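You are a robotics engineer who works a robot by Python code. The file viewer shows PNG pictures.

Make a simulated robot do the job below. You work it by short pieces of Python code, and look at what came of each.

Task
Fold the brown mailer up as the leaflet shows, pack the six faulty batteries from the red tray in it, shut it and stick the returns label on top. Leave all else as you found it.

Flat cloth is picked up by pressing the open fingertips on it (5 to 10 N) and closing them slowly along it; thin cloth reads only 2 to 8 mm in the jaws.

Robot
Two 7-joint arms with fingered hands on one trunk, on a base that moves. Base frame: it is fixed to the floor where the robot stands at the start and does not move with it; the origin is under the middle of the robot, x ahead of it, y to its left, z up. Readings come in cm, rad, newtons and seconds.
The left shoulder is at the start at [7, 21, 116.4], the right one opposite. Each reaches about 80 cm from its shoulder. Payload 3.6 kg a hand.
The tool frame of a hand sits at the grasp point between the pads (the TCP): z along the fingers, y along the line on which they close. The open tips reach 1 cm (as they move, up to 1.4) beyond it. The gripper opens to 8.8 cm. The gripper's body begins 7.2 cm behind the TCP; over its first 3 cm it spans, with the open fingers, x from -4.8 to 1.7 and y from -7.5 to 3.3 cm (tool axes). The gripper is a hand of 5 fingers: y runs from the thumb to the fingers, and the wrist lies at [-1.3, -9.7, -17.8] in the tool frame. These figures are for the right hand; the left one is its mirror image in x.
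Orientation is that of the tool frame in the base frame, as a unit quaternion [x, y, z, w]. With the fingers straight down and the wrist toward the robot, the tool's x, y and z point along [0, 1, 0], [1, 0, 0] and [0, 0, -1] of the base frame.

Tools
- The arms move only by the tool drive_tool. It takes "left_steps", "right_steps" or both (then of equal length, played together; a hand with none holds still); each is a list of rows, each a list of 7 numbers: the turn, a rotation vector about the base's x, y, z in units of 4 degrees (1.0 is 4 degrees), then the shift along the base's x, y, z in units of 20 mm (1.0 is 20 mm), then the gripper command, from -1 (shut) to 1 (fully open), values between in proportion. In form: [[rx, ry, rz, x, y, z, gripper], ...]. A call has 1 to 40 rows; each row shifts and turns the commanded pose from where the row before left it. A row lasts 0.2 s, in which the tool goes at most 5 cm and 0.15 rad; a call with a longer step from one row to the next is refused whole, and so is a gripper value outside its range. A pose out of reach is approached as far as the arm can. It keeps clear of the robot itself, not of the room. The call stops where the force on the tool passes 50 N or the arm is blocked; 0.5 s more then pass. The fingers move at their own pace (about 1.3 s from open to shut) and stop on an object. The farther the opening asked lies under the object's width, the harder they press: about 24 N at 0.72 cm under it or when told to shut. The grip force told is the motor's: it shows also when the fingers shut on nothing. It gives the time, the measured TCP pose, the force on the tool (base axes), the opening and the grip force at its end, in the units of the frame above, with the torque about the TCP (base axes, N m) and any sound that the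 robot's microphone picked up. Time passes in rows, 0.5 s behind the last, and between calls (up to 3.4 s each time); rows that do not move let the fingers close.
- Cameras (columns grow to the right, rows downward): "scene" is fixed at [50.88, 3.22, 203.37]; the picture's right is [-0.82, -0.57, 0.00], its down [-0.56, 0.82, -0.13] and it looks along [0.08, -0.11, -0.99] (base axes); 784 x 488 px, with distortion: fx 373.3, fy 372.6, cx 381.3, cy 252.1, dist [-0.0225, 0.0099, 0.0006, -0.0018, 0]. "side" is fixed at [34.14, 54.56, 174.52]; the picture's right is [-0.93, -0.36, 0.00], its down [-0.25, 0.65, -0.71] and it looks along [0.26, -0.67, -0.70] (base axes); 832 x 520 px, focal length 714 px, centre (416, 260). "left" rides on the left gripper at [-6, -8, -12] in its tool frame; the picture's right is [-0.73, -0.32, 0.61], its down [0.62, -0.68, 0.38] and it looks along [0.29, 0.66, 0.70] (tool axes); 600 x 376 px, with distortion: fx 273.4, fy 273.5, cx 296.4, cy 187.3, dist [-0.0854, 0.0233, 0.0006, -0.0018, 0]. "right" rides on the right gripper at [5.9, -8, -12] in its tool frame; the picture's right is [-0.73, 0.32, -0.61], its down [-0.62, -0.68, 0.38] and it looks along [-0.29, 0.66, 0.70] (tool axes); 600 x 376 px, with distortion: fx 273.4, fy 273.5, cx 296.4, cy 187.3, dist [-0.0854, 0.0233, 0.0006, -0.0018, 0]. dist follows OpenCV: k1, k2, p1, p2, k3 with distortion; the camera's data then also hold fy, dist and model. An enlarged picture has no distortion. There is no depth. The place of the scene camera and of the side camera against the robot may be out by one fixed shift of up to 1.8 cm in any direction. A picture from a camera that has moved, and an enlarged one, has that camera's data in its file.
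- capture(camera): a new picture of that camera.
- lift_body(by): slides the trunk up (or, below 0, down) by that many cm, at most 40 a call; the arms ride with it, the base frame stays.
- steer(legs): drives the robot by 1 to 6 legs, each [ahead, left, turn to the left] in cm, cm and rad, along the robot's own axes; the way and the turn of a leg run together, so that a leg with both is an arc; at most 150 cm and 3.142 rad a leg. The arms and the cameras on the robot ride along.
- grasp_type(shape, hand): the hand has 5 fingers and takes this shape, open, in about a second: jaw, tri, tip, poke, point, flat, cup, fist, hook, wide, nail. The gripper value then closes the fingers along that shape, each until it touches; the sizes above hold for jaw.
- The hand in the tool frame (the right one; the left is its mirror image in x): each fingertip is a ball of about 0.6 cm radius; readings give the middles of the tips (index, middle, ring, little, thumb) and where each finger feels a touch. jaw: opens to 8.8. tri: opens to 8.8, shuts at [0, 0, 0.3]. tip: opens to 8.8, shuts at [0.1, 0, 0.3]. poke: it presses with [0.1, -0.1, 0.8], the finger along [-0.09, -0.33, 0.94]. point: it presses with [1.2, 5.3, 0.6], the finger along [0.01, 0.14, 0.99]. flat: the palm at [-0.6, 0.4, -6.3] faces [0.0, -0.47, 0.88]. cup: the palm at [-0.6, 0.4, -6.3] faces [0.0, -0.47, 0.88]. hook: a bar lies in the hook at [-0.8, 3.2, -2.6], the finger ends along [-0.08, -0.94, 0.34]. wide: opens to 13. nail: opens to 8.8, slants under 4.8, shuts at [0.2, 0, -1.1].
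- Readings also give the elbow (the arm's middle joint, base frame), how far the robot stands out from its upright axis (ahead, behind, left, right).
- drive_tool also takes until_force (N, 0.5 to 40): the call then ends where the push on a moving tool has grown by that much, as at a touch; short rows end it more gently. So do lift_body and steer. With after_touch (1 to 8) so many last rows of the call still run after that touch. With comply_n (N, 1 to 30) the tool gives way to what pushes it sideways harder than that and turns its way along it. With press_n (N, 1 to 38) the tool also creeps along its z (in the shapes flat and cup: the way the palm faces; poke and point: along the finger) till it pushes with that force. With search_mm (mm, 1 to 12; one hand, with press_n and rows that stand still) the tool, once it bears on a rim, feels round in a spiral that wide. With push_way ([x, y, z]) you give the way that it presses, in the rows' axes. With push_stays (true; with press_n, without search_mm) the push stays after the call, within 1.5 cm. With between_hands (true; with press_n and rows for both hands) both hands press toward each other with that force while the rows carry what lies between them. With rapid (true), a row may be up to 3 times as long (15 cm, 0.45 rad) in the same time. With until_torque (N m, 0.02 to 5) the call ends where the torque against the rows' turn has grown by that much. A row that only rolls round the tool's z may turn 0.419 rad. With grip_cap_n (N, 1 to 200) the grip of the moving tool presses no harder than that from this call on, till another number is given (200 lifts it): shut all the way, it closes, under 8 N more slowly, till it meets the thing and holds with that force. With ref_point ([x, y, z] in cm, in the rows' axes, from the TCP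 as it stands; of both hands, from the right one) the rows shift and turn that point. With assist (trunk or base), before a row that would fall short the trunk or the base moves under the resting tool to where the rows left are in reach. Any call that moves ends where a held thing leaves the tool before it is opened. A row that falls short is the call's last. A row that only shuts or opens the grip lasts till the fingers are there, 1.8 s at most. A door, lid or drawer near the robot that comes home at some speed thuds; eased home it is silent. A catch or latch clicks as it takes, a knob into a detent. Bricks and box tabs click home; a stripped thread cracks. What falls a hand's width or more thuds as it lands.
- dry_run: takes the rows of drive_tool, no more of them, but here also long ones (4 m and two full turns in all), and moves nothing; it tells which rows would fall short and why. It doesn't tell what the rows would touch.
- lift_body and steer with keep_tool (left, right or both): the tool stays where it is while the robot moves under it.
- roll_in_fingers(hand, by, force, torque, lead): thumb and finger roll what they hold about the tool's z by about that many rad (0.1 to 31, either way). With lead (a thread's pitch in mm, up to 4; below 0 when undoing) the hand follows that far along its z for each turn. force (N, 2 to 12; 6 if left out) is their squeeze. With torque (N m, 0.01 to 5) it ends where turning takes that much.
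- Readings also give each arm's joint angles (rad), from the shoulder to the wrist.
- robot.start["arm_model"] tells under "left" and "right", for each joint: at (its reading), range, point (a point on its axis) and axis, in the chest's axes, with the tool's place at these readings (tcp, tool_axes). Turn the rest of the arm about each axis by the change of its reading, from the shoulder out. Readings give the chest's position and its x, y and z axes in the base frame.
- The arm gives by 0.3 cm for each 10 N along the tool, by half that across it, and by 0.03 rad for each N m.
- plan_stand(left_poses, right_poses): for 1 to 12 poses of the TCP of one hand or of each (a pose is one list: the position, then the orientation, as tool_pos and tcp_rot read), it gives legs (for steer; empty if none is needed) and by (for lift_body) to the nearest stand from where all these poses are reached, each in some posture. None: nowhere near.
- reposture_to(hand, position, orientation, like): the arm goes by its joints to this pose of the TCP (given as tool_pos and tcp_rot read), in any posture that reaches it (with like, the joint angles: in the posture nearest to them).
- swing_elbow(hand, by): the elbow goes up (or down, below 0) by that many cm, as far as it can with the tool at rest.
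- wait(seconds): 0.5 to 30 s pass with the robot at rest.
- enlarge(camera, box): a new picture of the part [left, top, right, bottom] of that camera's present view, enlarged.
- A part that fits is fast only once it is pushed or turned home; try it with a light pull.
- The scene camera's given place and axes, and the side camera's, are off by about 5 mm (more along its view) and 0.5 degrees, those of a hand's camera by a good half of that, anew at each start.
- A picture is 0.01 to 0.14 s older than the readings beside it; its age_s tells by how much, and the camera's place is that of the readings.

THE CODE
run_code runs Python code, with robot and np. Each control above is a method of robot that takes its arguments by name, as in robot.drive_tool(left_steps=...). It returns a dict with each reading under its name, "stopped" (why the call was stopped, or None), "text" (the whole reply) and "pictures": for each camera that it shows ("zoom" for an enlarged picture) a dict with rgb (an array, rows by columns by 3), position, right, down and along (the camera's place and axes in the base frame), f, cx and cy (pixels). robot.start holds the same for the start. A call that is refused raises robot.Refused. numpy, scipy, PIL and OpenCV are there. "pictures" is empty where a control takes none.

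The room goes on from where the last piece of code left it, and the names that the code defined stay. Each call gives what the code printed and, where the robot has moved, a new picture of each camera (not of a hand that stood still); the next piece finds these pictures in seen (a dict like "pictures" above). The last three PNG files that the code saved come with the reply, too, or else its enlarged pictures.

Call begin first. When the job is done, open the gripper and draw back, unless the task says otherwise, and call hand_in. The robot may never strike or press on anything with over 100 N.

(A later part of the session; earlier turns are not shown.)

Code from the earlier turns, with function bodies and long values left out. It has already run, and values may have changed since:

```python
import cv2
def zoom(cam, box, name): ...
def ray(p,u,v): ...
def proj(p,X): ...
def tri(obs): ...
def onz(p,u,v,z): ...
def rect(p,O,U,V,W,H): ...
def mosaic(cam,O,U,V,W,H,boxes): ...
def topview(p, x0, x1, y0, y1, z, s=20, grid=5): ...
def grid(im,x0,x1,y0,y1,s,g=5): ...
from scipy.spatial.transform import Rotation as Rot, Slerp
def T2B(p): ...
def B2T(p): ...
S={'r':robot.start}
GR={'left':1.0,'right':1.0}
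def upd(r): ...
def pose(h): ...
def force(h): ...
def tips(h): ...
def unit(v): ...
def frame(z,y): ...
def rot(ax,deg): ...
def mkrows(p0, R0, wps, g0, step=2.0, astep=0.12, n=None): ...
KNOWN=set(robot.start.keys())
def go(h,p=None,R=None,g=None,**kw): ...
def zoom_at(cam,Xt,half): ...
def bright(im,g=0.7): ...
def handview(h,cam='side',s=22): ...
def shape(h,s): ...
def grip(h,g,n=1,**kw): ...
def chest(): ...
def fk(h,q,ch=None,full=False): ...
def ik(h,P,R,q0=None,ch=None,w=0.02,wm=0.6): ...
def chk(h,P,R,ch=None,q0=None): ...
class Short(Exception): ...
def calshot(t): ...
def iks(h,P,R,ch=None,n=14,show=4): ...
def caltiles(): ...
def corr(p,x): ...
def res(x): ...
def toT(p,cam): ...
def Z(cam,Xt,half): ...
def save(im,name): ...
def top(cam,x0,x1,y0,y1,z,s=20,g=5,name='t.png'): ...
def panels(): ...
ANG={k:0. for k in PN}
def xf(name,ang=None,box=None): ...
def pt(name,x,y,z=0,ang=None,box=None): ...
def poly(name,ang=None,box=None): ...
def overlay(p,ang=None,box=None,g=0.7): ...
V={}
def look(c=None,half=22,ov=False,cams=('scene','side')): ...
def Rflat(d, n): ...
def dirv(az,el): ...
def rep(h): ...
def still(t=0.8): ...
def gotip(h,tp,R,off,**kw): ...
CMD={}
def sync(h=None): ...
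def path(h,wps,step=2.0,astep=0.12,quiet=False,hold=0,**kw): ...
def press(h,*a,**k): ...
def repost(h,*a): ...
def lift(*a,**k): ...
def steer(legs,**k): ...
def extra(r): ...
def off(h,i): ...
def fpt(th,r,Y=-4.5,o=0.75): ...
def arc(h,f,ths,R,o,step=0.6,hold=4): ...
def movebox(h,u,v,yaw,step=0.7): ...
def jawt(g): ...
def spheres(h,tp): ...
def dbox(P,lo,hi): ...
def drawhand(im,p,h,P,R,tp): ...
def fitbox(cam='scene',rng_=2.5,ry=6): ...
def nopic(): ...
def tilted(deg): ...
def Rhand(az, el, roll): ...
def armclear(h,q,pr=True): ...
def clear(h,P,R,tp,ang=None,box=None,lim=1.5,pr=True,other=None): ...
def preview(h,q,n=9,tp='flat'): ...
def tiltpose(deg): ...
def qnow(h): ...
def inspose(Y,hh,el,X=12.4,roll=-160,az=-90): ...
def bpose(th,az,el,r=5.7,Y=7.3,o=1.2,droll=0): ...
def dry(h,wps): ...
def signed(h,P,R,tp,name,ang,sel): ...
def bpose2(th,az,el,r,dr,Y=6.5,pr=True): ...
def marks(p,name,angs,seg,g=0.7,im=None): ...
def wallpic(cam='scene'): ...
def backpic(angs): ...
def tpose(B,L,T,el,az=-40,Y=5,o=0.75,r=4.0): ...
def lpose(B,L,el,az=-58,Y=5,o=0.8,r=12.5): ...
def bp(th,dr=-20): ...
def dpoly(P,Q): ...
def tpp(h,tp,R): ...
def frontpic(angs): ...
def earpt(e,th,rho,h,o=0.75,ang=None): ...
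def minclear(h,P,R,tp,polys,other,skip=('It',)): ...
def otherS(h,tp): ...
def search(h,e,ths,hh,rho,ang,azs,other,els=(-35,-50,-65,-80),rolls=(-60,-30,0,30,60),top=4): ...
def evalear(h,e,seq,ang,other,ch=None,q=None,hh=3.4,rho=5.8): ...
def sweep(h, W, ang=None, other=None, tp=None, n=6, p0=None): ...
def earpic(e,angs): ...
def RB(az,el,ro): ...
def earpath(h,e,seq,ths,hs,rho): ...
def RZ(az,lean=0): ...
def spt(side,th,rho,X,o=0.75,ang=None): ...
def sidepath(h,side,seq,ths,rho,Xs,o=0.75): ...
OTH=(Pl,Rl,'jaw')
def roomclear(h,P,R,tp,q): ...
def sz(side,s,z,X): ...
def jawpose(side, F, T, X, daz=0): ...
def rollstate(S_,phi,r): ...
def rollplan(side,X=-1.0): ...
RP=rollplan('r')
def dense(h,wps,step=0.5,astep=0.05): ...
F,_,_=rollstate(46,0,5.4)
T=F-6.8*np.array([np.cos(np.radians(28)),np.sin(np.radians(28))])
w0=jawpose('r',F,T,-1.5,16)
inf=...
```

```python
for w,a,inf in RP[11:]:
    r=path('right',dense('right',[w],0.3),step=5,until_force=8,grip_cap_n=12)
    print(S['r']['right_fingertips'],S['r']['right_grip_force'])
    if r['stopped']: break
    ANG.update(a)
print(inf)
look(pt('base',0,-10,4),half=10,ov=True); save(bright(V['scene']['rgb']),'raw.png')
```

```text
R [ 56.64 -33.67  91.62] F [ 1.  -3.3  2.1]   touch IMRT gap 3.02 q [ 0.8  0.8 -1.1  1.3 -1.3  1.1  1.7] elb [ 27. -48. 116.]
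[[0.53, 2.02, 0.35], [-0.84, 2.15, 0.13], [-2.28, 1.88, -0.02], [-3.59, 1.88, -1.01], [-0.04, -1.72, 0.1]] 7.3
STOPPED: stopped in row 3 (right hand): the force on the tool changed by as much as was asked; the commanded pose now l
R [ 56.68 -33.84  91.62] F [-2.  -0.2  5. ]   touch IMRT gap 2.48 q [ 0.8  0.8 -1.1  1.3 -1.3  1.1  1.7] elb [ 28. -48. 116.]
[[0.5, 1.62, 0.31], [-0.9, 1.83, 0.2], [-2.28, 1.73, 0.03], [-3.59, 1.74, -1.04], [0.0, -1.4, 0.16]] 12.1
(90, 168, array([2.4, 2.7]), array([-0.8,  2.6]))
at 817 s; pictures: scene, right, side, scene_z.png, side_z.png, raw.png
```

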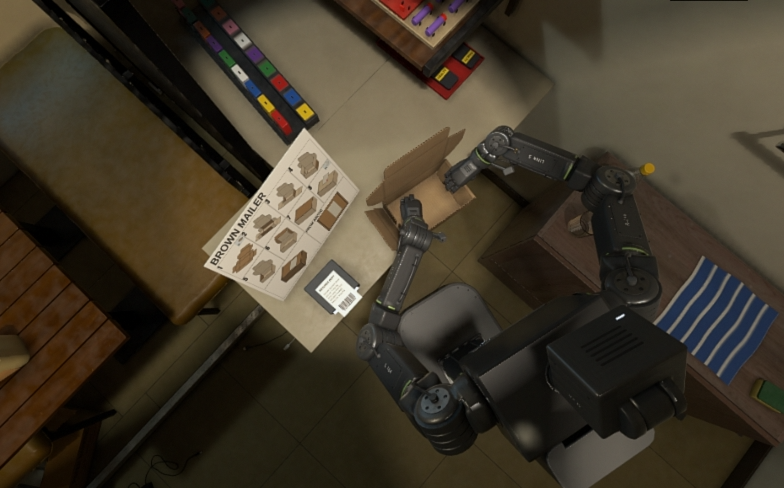

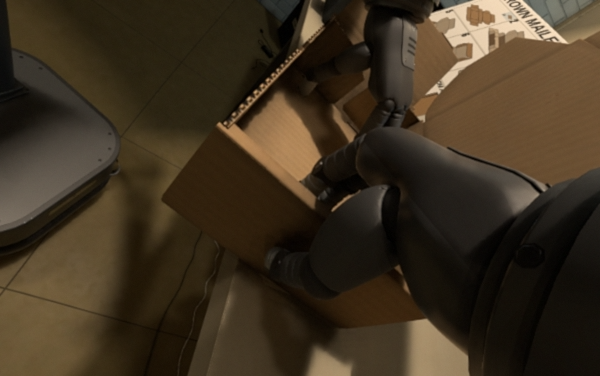

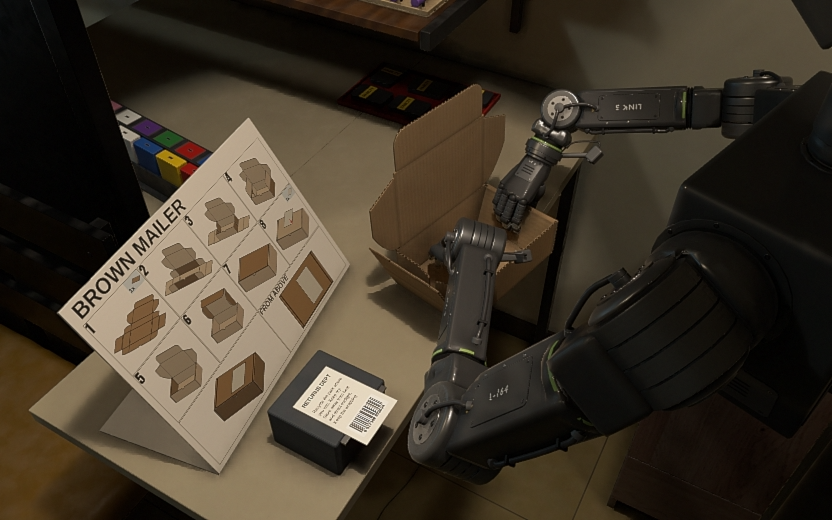

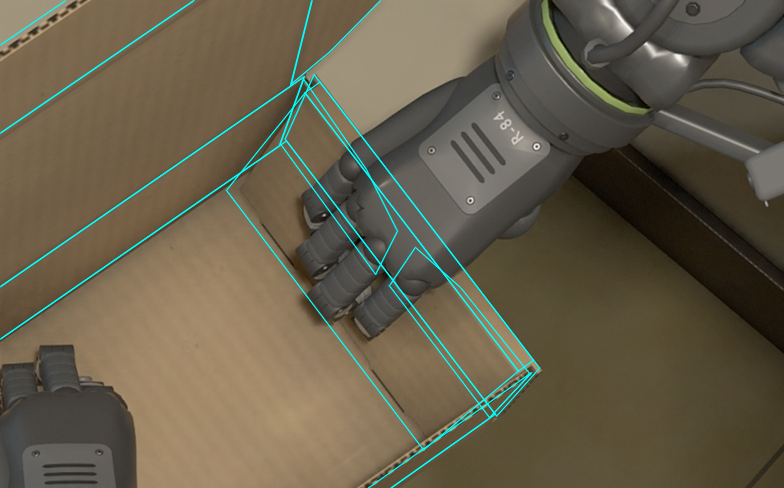

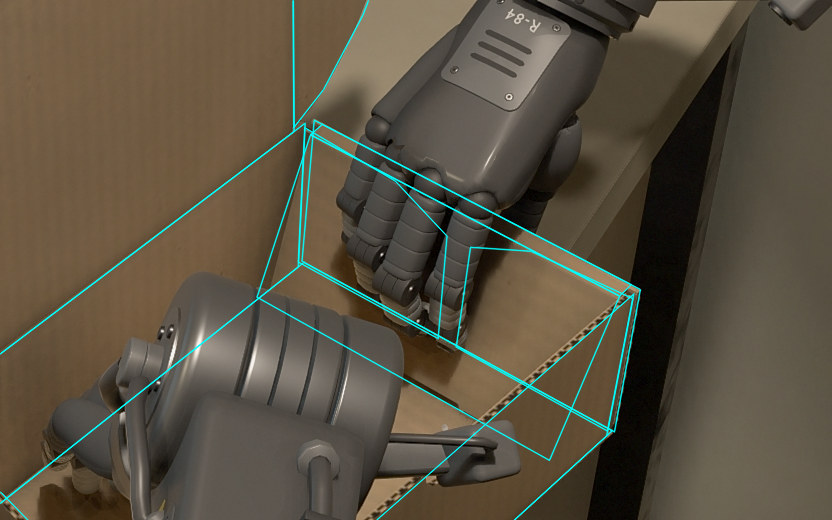

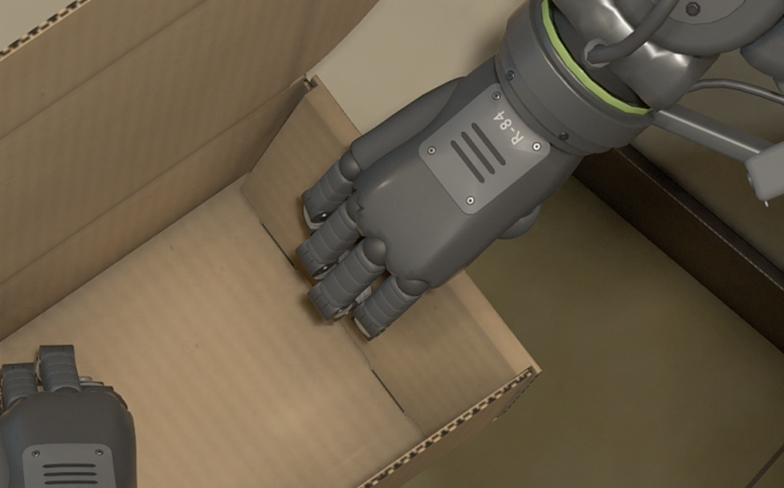

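```python
CMD.pop('right',None)
r=grip('right',-1,n=10,grip_cap_n=18,comply_n=2.5); rep('right'); print(S['r']['right_fingertips'],S['r']['right_grip_force']); rep('left')
print(r['text'][:600])
look(pt('base',0,-10,4),half=10,ov=False)
```

```text
R [ 56.71 -34.01  91.6 ] F [-1.  -0.6  0.6]  mean [-0.42 -1.8   2.3 ]  touch IMRT gap 1.98 q [ 0.8  0.8 -1.1  1.3 -1.3  1.1  1.7] elb [ 27. -48. 117.]
[[0.65, 1.54, 0.32], [-0.9, 1.64, 0.23], [-2.21, 1.45, 0.0], [-3.57, 1.38, -1.0], [0.02, -1.25, 0.19]] 18.2
L [ 61.14 -18.18  89.21] F [ 0.6 -0.1 20.6]  mean [ 0.68  0.08 19.45]  touch MT gap 7.78 q [ 0.5  0.2 -1.   1.6  0.3 -1.1  0.5] elb [ 44.  17. 105.]
clock: 821.0
left_tool_pos: [58.22, -26.07, 89.21]
left_tcp_rot: [0.954, 0.298, 0.007, 0.011]
left_wrist_force: [0.6, -0.2, 20.6]
left_mean force: [0.68, -0.01, 19.45]
left_still pressing with: 20
left_wrist_torque: [-0.3, -0.4, 0.03]
left_finger_gap: 7.78
left_grip_force: 0.1
left_shape: jaw
left_fingertips: [[-0.48, 4.99, 0.15], [0.91, 5.09, 0.28], [2.26, 5.03, 0.03], [3.57, 4.77, -1.64], [-0.02, -4.81, 0.12]]
left_touch: [-, [0.89, 5.23, 0.89], -, -, [-0.4, -5.32, 0.68]]
left_joint angles: [0.483, 0.25, -0.953, 1.621, 0.251, -1.091, 0.456]
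left_elbow: [46.21, 11.12, 105.39]
right_tool_pos:
at 821 s; pictures: scene, right, side, scene_z.png, side_z.png
```

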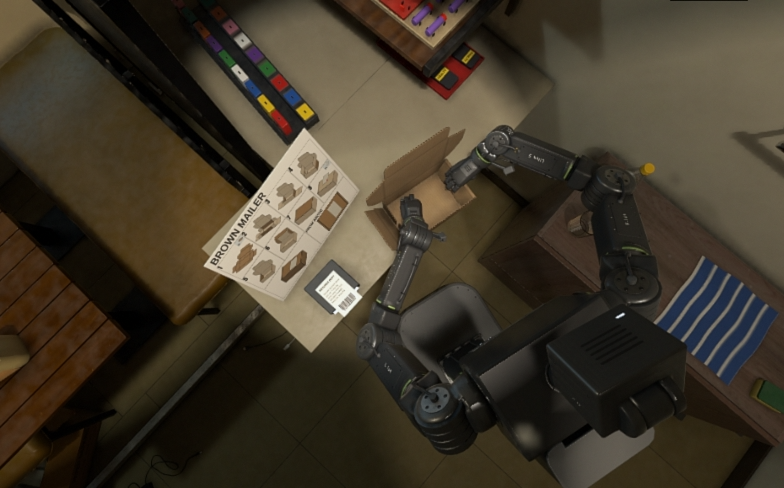

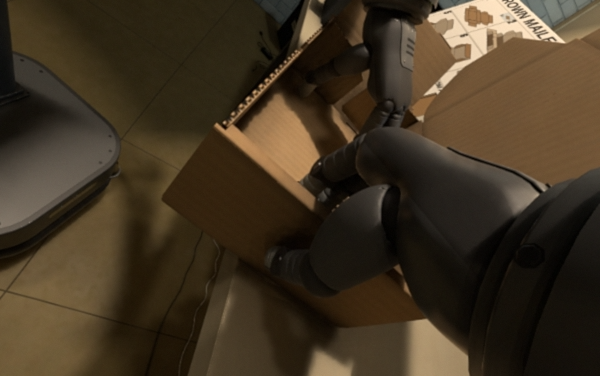

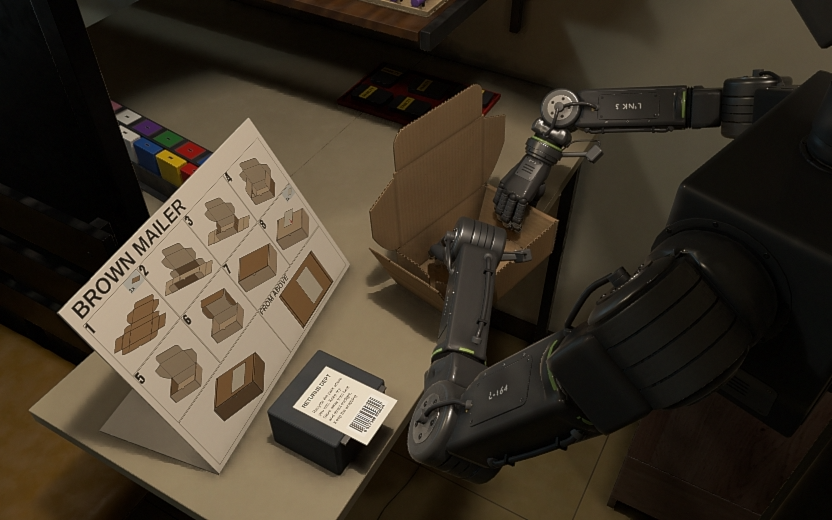

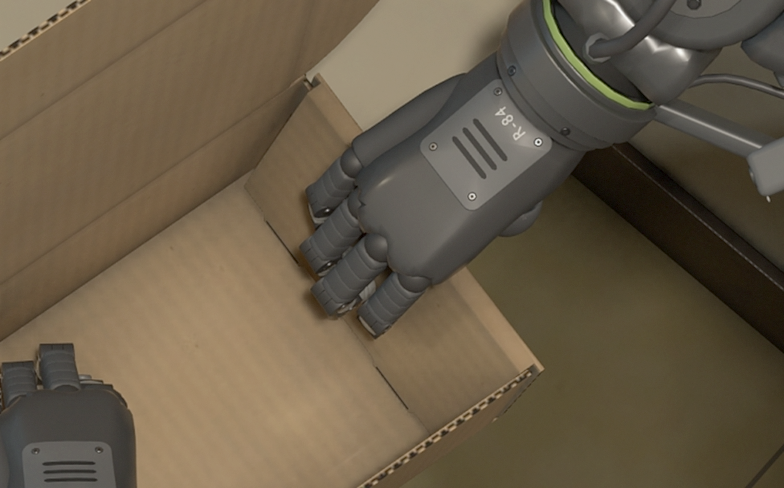

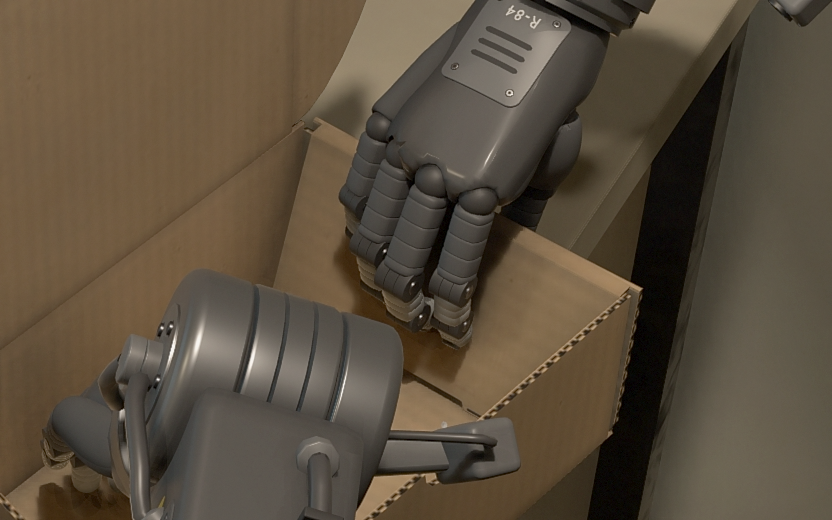

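```python
CMD.pop('right',None)
r=grip('right',-1,n=6,grip_cap_n=24,comply_n=2.5); rep('right'); print(S['r']['right_fingertips'],S['r']['right_grip_force'])
if S['r']['right_finger_gap']>1.45:
    sync('right'); P0,R0=CMD['right']; Rb,tb=xf('base')
    ax=Rb@np.array([1,0,0.]); R1=rot(ax,7)@R0
    print('y tilt',R0[:,1].round(2),R1[:,1].round(2))
    r=path('right',[(P0+[0,0,0.2]+Rb@np.array([0,-0.1,0]),R1,-1)],astep=0.02,hold=3,comply_n=4)
    print(S['r']['right_fingertips'],S['r']['right_grip_force'])
look(pt('base',0,-10,4),half=10,ov=False)
```

```text
R [ 56.62 -34.11  91.57] F [-0.5 -3.2  0.3]  mean [-0.78 -2.22  1.45]  touch IMRT gap 1.6 q [ 0.8  0.8 -1.1  1.3 -1.3  1.1  1.7] elb [ 27. -48. 117.]
[[0.64, 1.51, 0.3], [-0.97, 1.51, 0.25], [-2.21, 1.45, 0.0], [-3.5, 1.37, -1.06], [0.02, -1.21, 0.25]] 24.2
y tilt [0.22 0.97 0.06] [0.21 0.96 0.18]
R [ 56.75 -34.43  91.57] F [-0.9 -5.6 -0.1]  mean [-0.82 -5.37 -0.1 ]  touch IMRLT gap 1.42 q [ 0.8  0.8 -1.1  1.3 -1.2  1.2  1.6] elb [ 27. -47. 115.]
[[0.52, 1.18, 0.27], [-0.98, 1.33, 0.17], [-2.34, 1.33, 0.02], [-3.59, 1.34, -1.01], [-0.03, -0.99, 0.08]] 24.1
at 828 s; pictures: scene, right, side, scene_z.png, side_z.png
```

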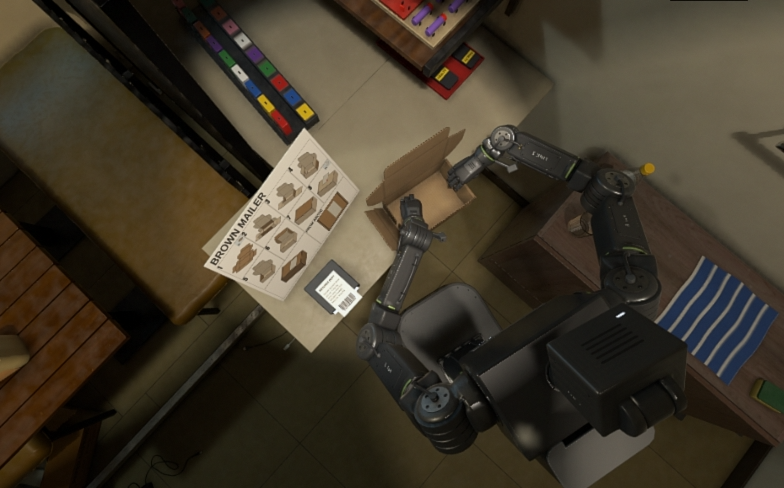

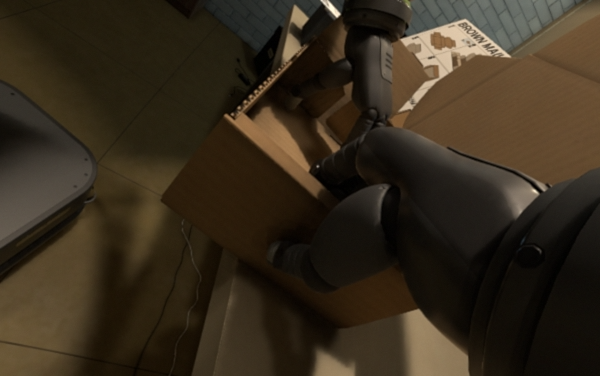

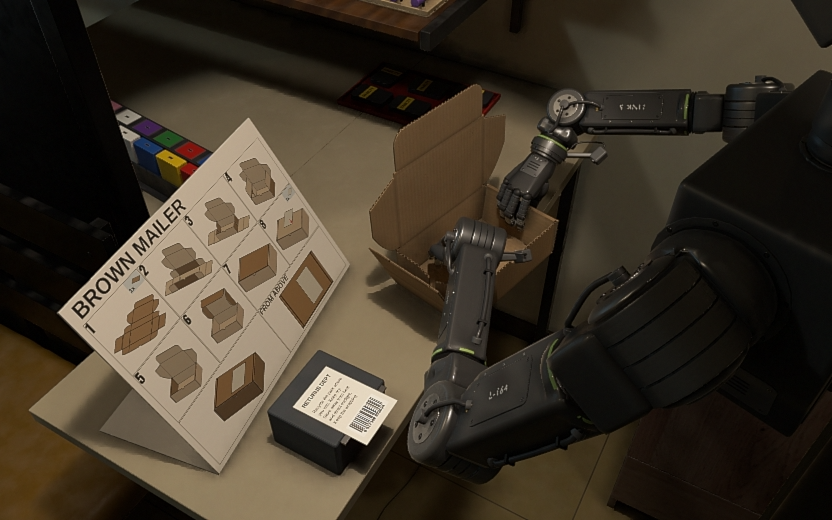

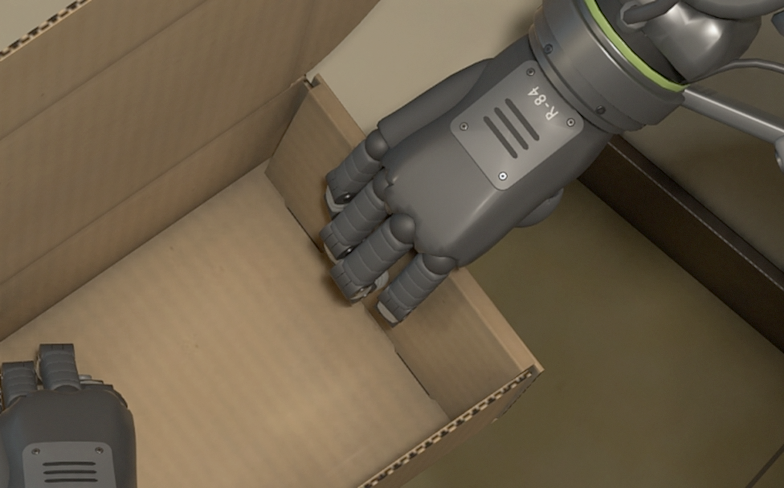

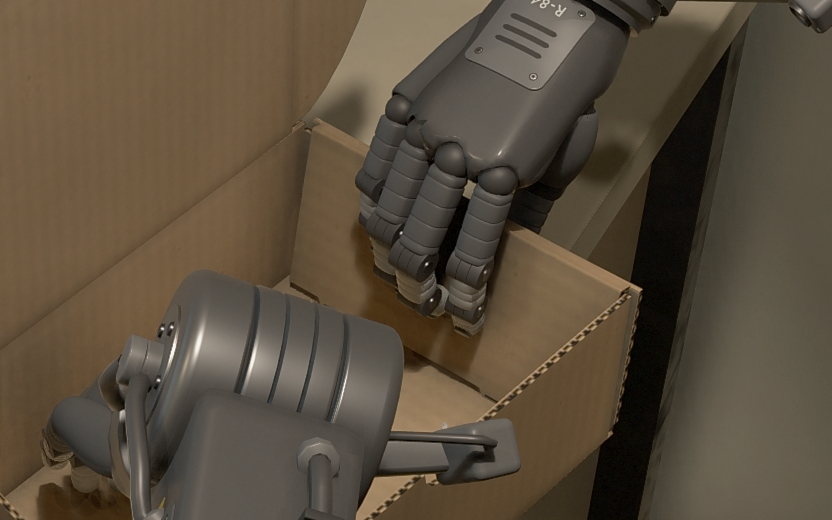

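```python
print([k for k in r if 'sound' in k.lower() or 'click' in str(r[k])[:2000].lower()]); print(KNOWN)
def slotpic(cam,side,X,half=4,name=None):
    sy=1 if side=='l' else -1
    p=Z(cam,pt('base',X,sy*10.8,1),half); im=bright(p['rgb'],0.6).copy()
    for sx in (-1,1):
        c=np.array([pt('base',sx*3.92+a,sy*11.25+b,0.1) for a,b in [(-1.55,-.25),(1.55,-.25),(1.55,.25),(-1.55,.25)]]); q=proj(p,c)
        for k in range(4): cv2.circle(im,tuple(np.round(q[k]*8).astype(int)),14,(0,255,255),-1,cv2.LINE_AA,3)
    if name: save(im,name)
    return im
slotpic('left','r',3,4,'a.png'); slotpic('scene','r',0,7,'b.png'); slotpic('side','r',0,7,'c.png')
```

```text
[]
{'left_elbow', 'left_tool_pos', 'right_tcp_rot', 'right_grip_force', 'right_elbow', 'left_joint angles', 'left_wrist_force', 'right_wrist_torque', 'chest axes', 'text', 'right_joint angles', 'robot x, y, heading', 'trunk travel left (down, up)', 'stands out', 'left_grip_force', 'pictures', 'left_tcp_rot', 'right_shape', 'left_shape', 'clock', 'stopped', 'left_finger_gap', 'left_fingertips', 'right_wrist_force', 'right_finger_gap', 'chest position', 'left_wrist_torque', 'right_tool_pos', 'right_fingertips', 'arm_model'}
Traceback (most recent call last):
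  File "code132", line 11, in <module>
    slotpic('left','r',3,4,'a.png'); slotpic('scene','r',0,7,'b.png'); slotpic('side','r',0,7,'c.png')
    ~~~~~~~^^^^^^^^^^^^^^^^^^^^^^^^
  File "code132", line 5, in slotpic
    p=Z(cam,pt('base',X,sy*10.8,1),half); im=bright(p['rgb'],0.6).copy()
  File "code22", line 27, in Z
    return toT(zoom_at(cam,np.asarray(Xt,float),half),cam)
               ~~~~~~~^^^^^^^^^^^^^^^^^^^^^^^^^^^^^^^
  File "code10", line 8, in zoom_at
    return robot.enlarge(camera=cam,box=[int(round(x)) for x in b])['pictures']['zoom']
           ~~~~~~~~~~~~~^^^^^^^^^^^^^^^^^^^^^^^^^^^^^^^^^^^^^^^^^^^
Refused: 1938 is not a number from 0 to 600
at 828 s; pictures: none, as the robot has not moved
```

```python
def zoom_at(cam,Xt,half):
    p=robot.start['pictures'][cam] if cam in ('scene','side') else robot.capture(camera=cam)['pictures'][cam]
    q=proj(p,T2B(Xt))
    hp=half*p['f']/((T2B(Xt)-p['position'])@p['along'])
    H,W=p['rgb'].shape[:2]
    b=[max(0,q[0]-hp*1.6),max(0,q[1]-hp),min(W,q[0]+hp*1.6),min(H,q[1]+hp)]
    return robot.enlarge(camera=cam,box=[int(round(x)) for x in b])['pictures']['zoom']
slotpic('left','r',3,4,'a.png'); slotpic('scene','r',0,7,'b.png'); slotpic('side','r',0,7,'c.png')
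```

```text
at 830 s; pictures: a.png, b.png, c.png
```

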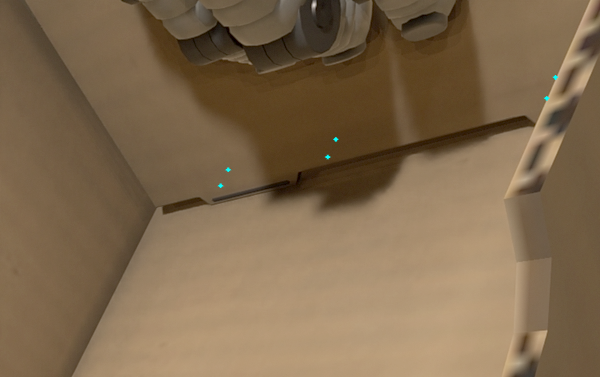

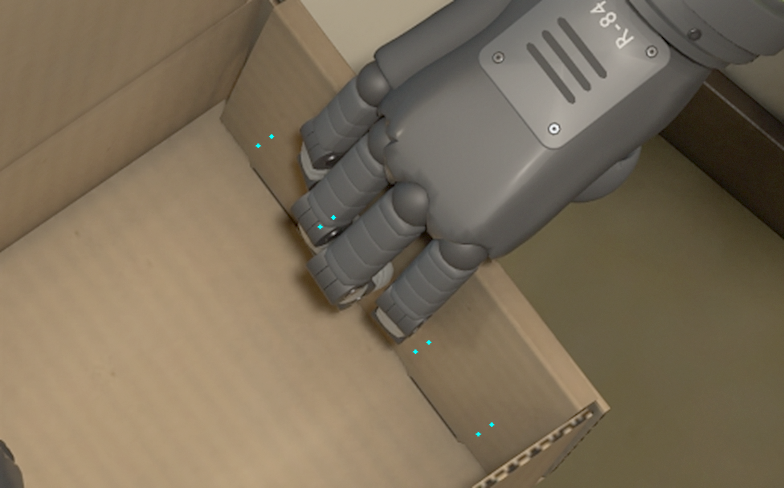

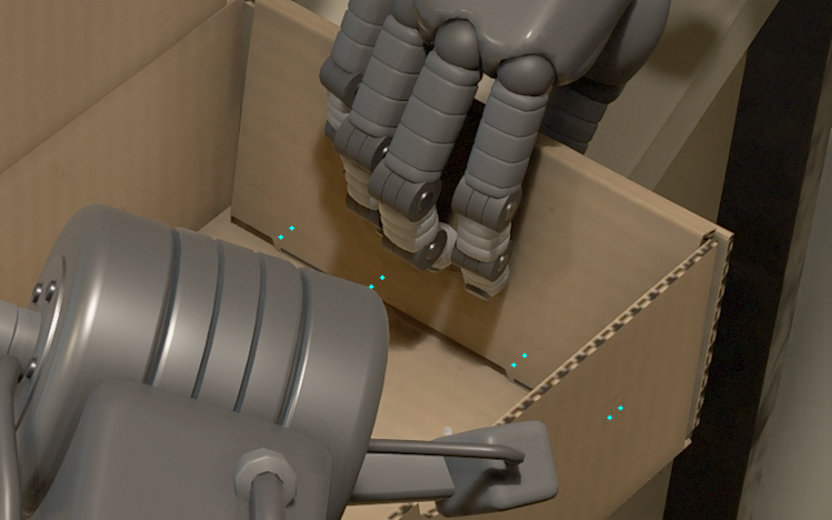

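```python
CMD.pop('right',None)
r=grip('right',-1,n=6,grip_cap_n=24,comply_n=1.5); rep('right'); print(S['r']['right_fingertips'],S['r']['right_wrist_torque'])
sync('right'); P0,R0=CMD['right']; ax=Rb@np.array([1,0,0.]); R1=rot(ax,6)@R0
r=path('right',[(P0+[0,0,0.1]+Rb@np.array([0,-0.25,0]),R1,-1)],astep=0.02,hold=4,comply_n=3)
print(S['r']['right_fingertips'],S['r']['right_grip_force'],S['r']['right_wrist_torque'])
slotpic('left','r',3,4,'a.png'); slotpic('scene','r',0,7,'b.png'); slotpic('side','r',0,7,'c.png')
```

```text
R [ 56.58 -34.61  91.67] F [-0.2 -2.4  0.7]  mean [-1.48 -4.96 -0.12]  touch IMRLT gap 0.99 q [ 0.8  0.8 -1.1  1.2 -1.2  1.2  1.6] elb [ 27. -47. 115.]
[[0.55, 1.01, 0.26], [-0.9, 1.01, 0.21], [-2.19, 1.1, -0.11], [-3.6, 1.03, -0.98], [0.01, -0.72, 0.12]] [-0.06, 0.06, 0.07]
R [ 56.68 -34.6   91.65] F [ 0.9  1.5 -2.1]  mean [ 0.8   1.76 -2.24]  touch IMRLT gap 0.92 q [ 0.8  0.8 -1.   1.2 -1.1  1.2  1.5] elb [ 27. -47. 115.]
[[0.5, 0.99, 0.31], [-0.93, 1.09, 0.11], [-2.14, 1.08, -0.11], [-3.55, 1.3, -1.0], [-0.05, -0.61, 0.13]] 24.5 [-0.13, 0.08, 0.15]
at 837 s; pictures: scene, right, side, a.png, b.png, c.png
```

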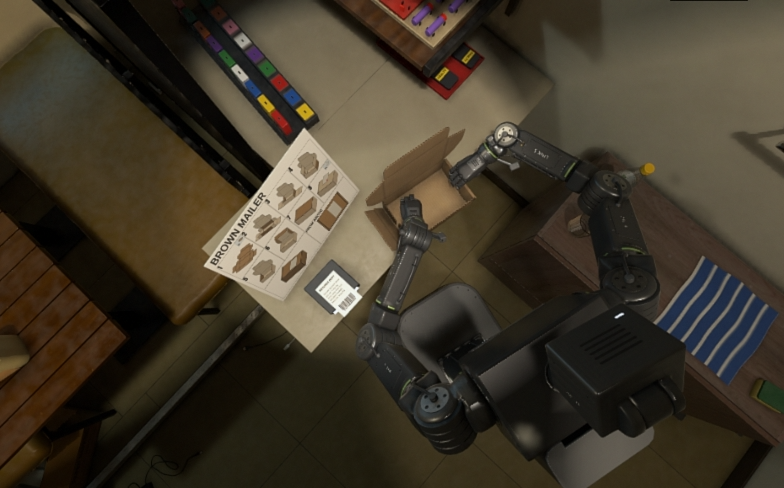

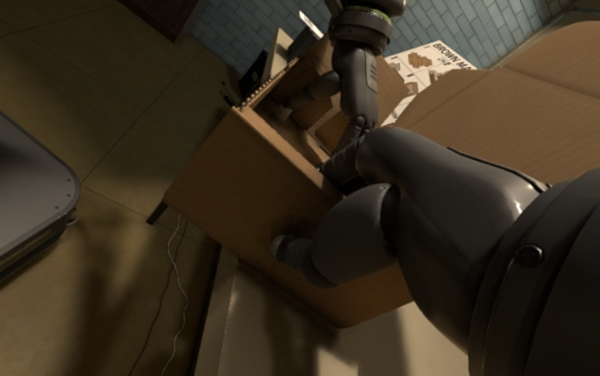

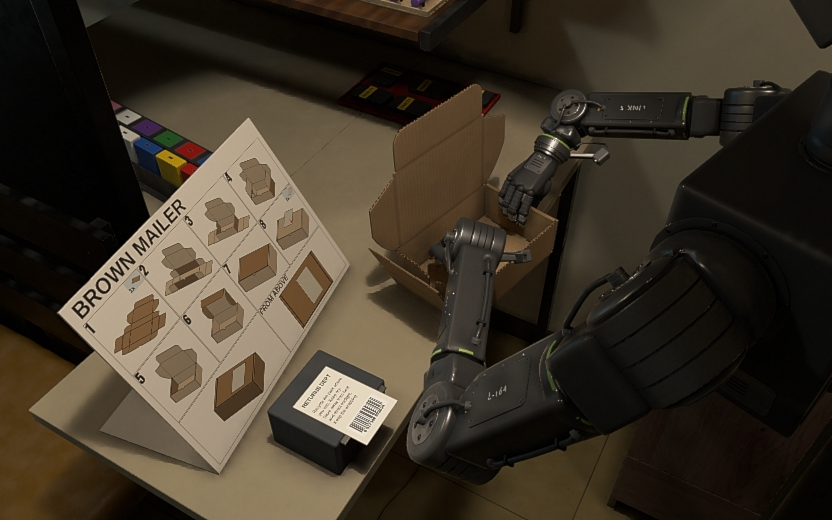

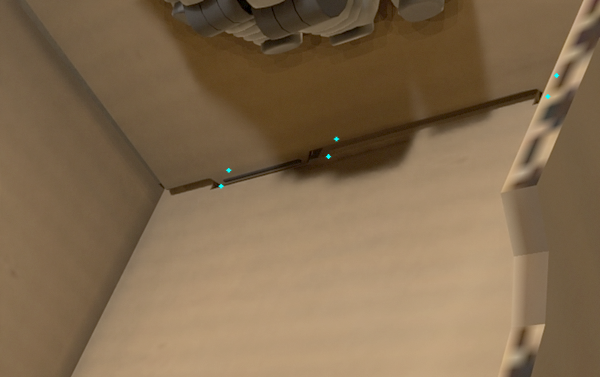

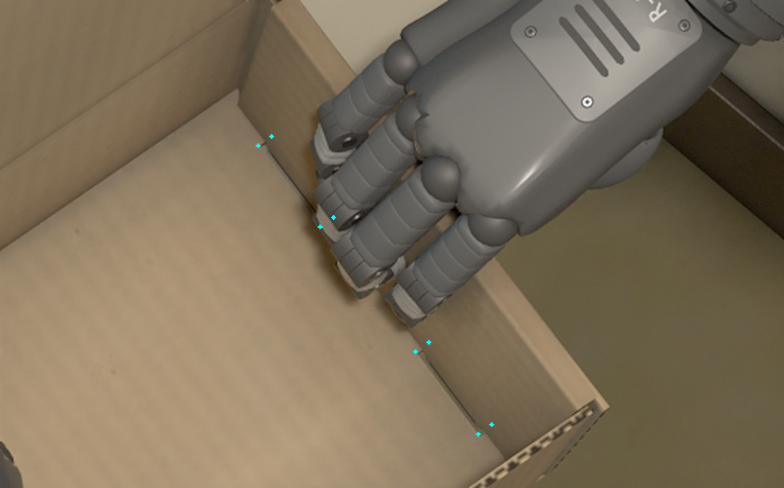

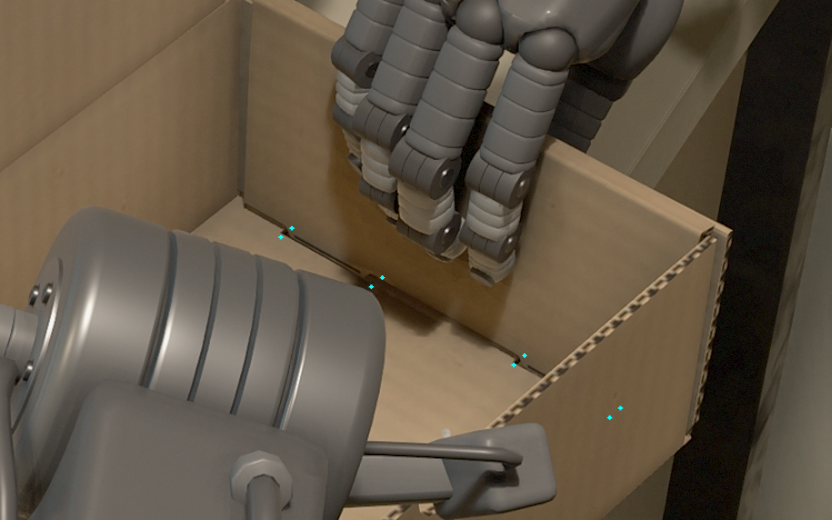

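```python
CMD.pop('right',None); sync('right'); P0,R0=CMD['right']
lam=np.degrees(np.arcsin(R0[2,1])); print('lean',lam)
R1=rot(ax,-(lam+3))@R0
r=path('right',[(P0+[0,0,-0.15],R1,-1)],astep=0.03,hold=3,comply_n=3)
print(S['r']['right_fingertips'],S['r']['right_grip_force'],S['r']['right_wrist_torque'])
slotpic('left','r',3,4,'a.png'); slotpic('scene','r',0,7,'b.png'); slotpic('side','r',0,7,'c.png')
```

```text
lean 16.250713339587257
R [ 56.65 -34.62  91.66] F [1.  2.8 0.3]  mean [0.53 2.01 0.1 ]  touch IMRLT gap 0.75 q [ 0.9  0.8 -1.2  1.4 -1.4  1.1  1.8] elb [ 28. -48. 117.]
[[0.37, 0.95, 0.26], [-1.03, 1.07, 0.17], [-2.2, 1.12, -0.08], [-3.61, 0.99, -1.14], [-0.05, -0.61, 0.13]] 23.6 [0.12, -0.04, 0.08]
at 843 s; pictures: scene, right, side, a.png, b.png, c.png
```

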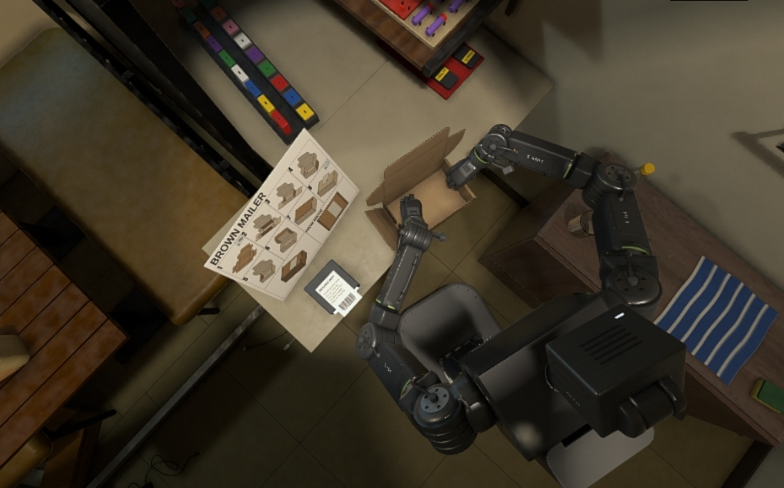

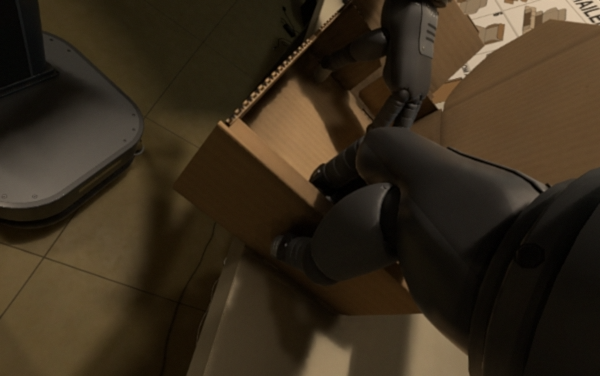

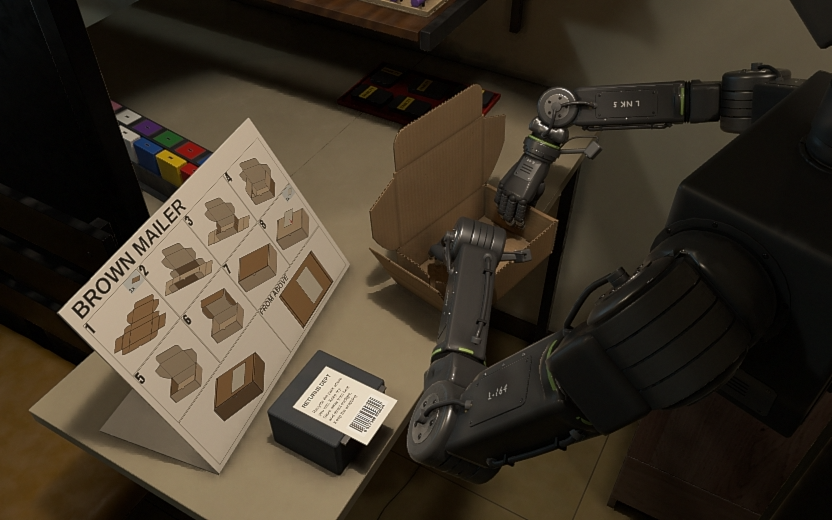

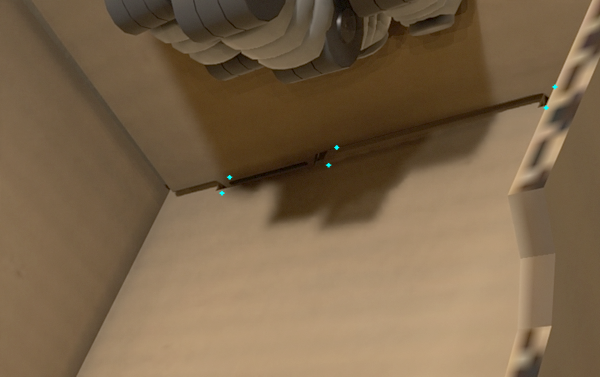

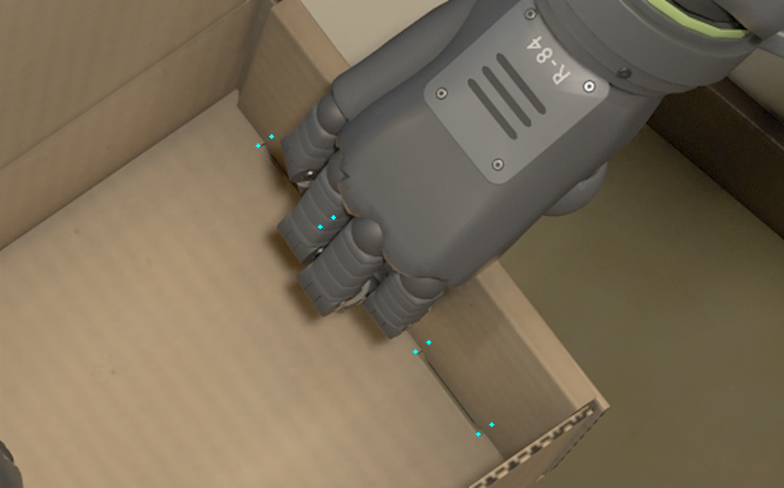

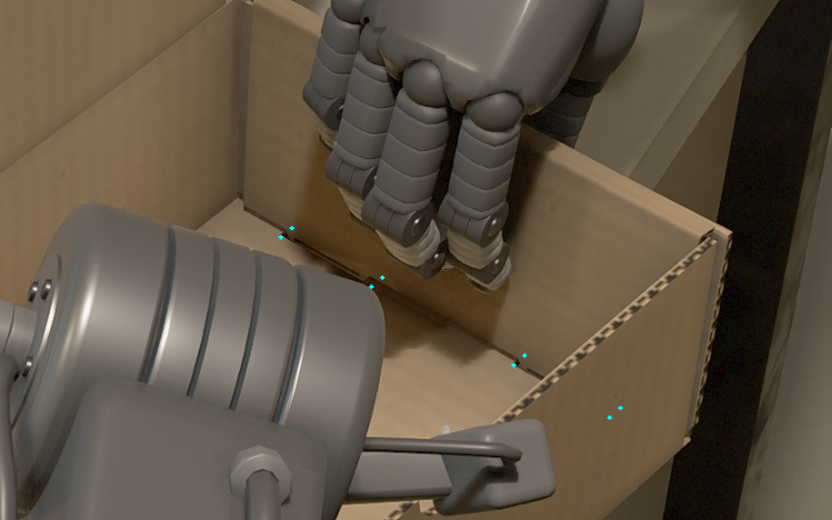

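```python
print([l for l in r['text'].split('\n') if not l.startswith(('left_','right_'))])
CMD.pop('right',None)
r=grip('right',-0.7,n=4); rep('right')
r=grip('right',-0.3,n=4); rep('right')
sync('right'); P0,R0=CMD['right']
path('right',[(P0+[0,0,7],R0,None),(P0+[-1,-7,9],RZ(80,10),None)],step=1.2,until_force=4)
ANG.update(Sr=90,Pr=90,Ir=90)
slotpic('left','r',2,6,'a.png'); slotpic('scene','r',0,7,'b.png'); slotpic('side','r',0,7,'c.png')
```

```text
['clock: 842.4', "right joints allow a turn about the tool's z of: [0.698, -1.222]", 'trunk travel left (down, up): [-84.9, 9.1]', 'robot x, y, heading: [14.41, -3.39, -0.43]', 'stands out: [56.4, 26.7, 33.5, 48.1]', 'chest position: [14.59, -3.45, 131.31]', 'chest axes: [[0.9097, -0.4153, -0.0004], [0.4153, 0.9097, 0.0004], [0.0002, -0.0005, 1.0]]']
   heard : click, click
R [ 56.57 -34.57  91.74] F [0.4 1.6 0.1]  mean [-0.01  1.35 -0.62]  touch MR gap 1.16 q [ 0.9  0.8 -1.2  1.4 -1.4  1.1  1.8] elb [ 28. -48. 117.]
   heard : click, click
R [ 56.58 -34.82  91.72] F [-0.1  0.4  0.2]  mean [-0.12  0.36 -0.08]  gap 3.09 q [ 0.9  0.8 -1.2  1.4 -1.4  1.1  1.8] elb [ 28. -48. 117.]
R [ 55.56 -41.86 100.73] F [-0.5 -0.1  0.5]   gap 3.09 q [ 0.9  1.  -1.   1.4 -1.1  1.2  1.8] elb [ 23. -51. 121.]
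at 856 s; pictures: scene, right, side, a.png, b.png, c.png
```

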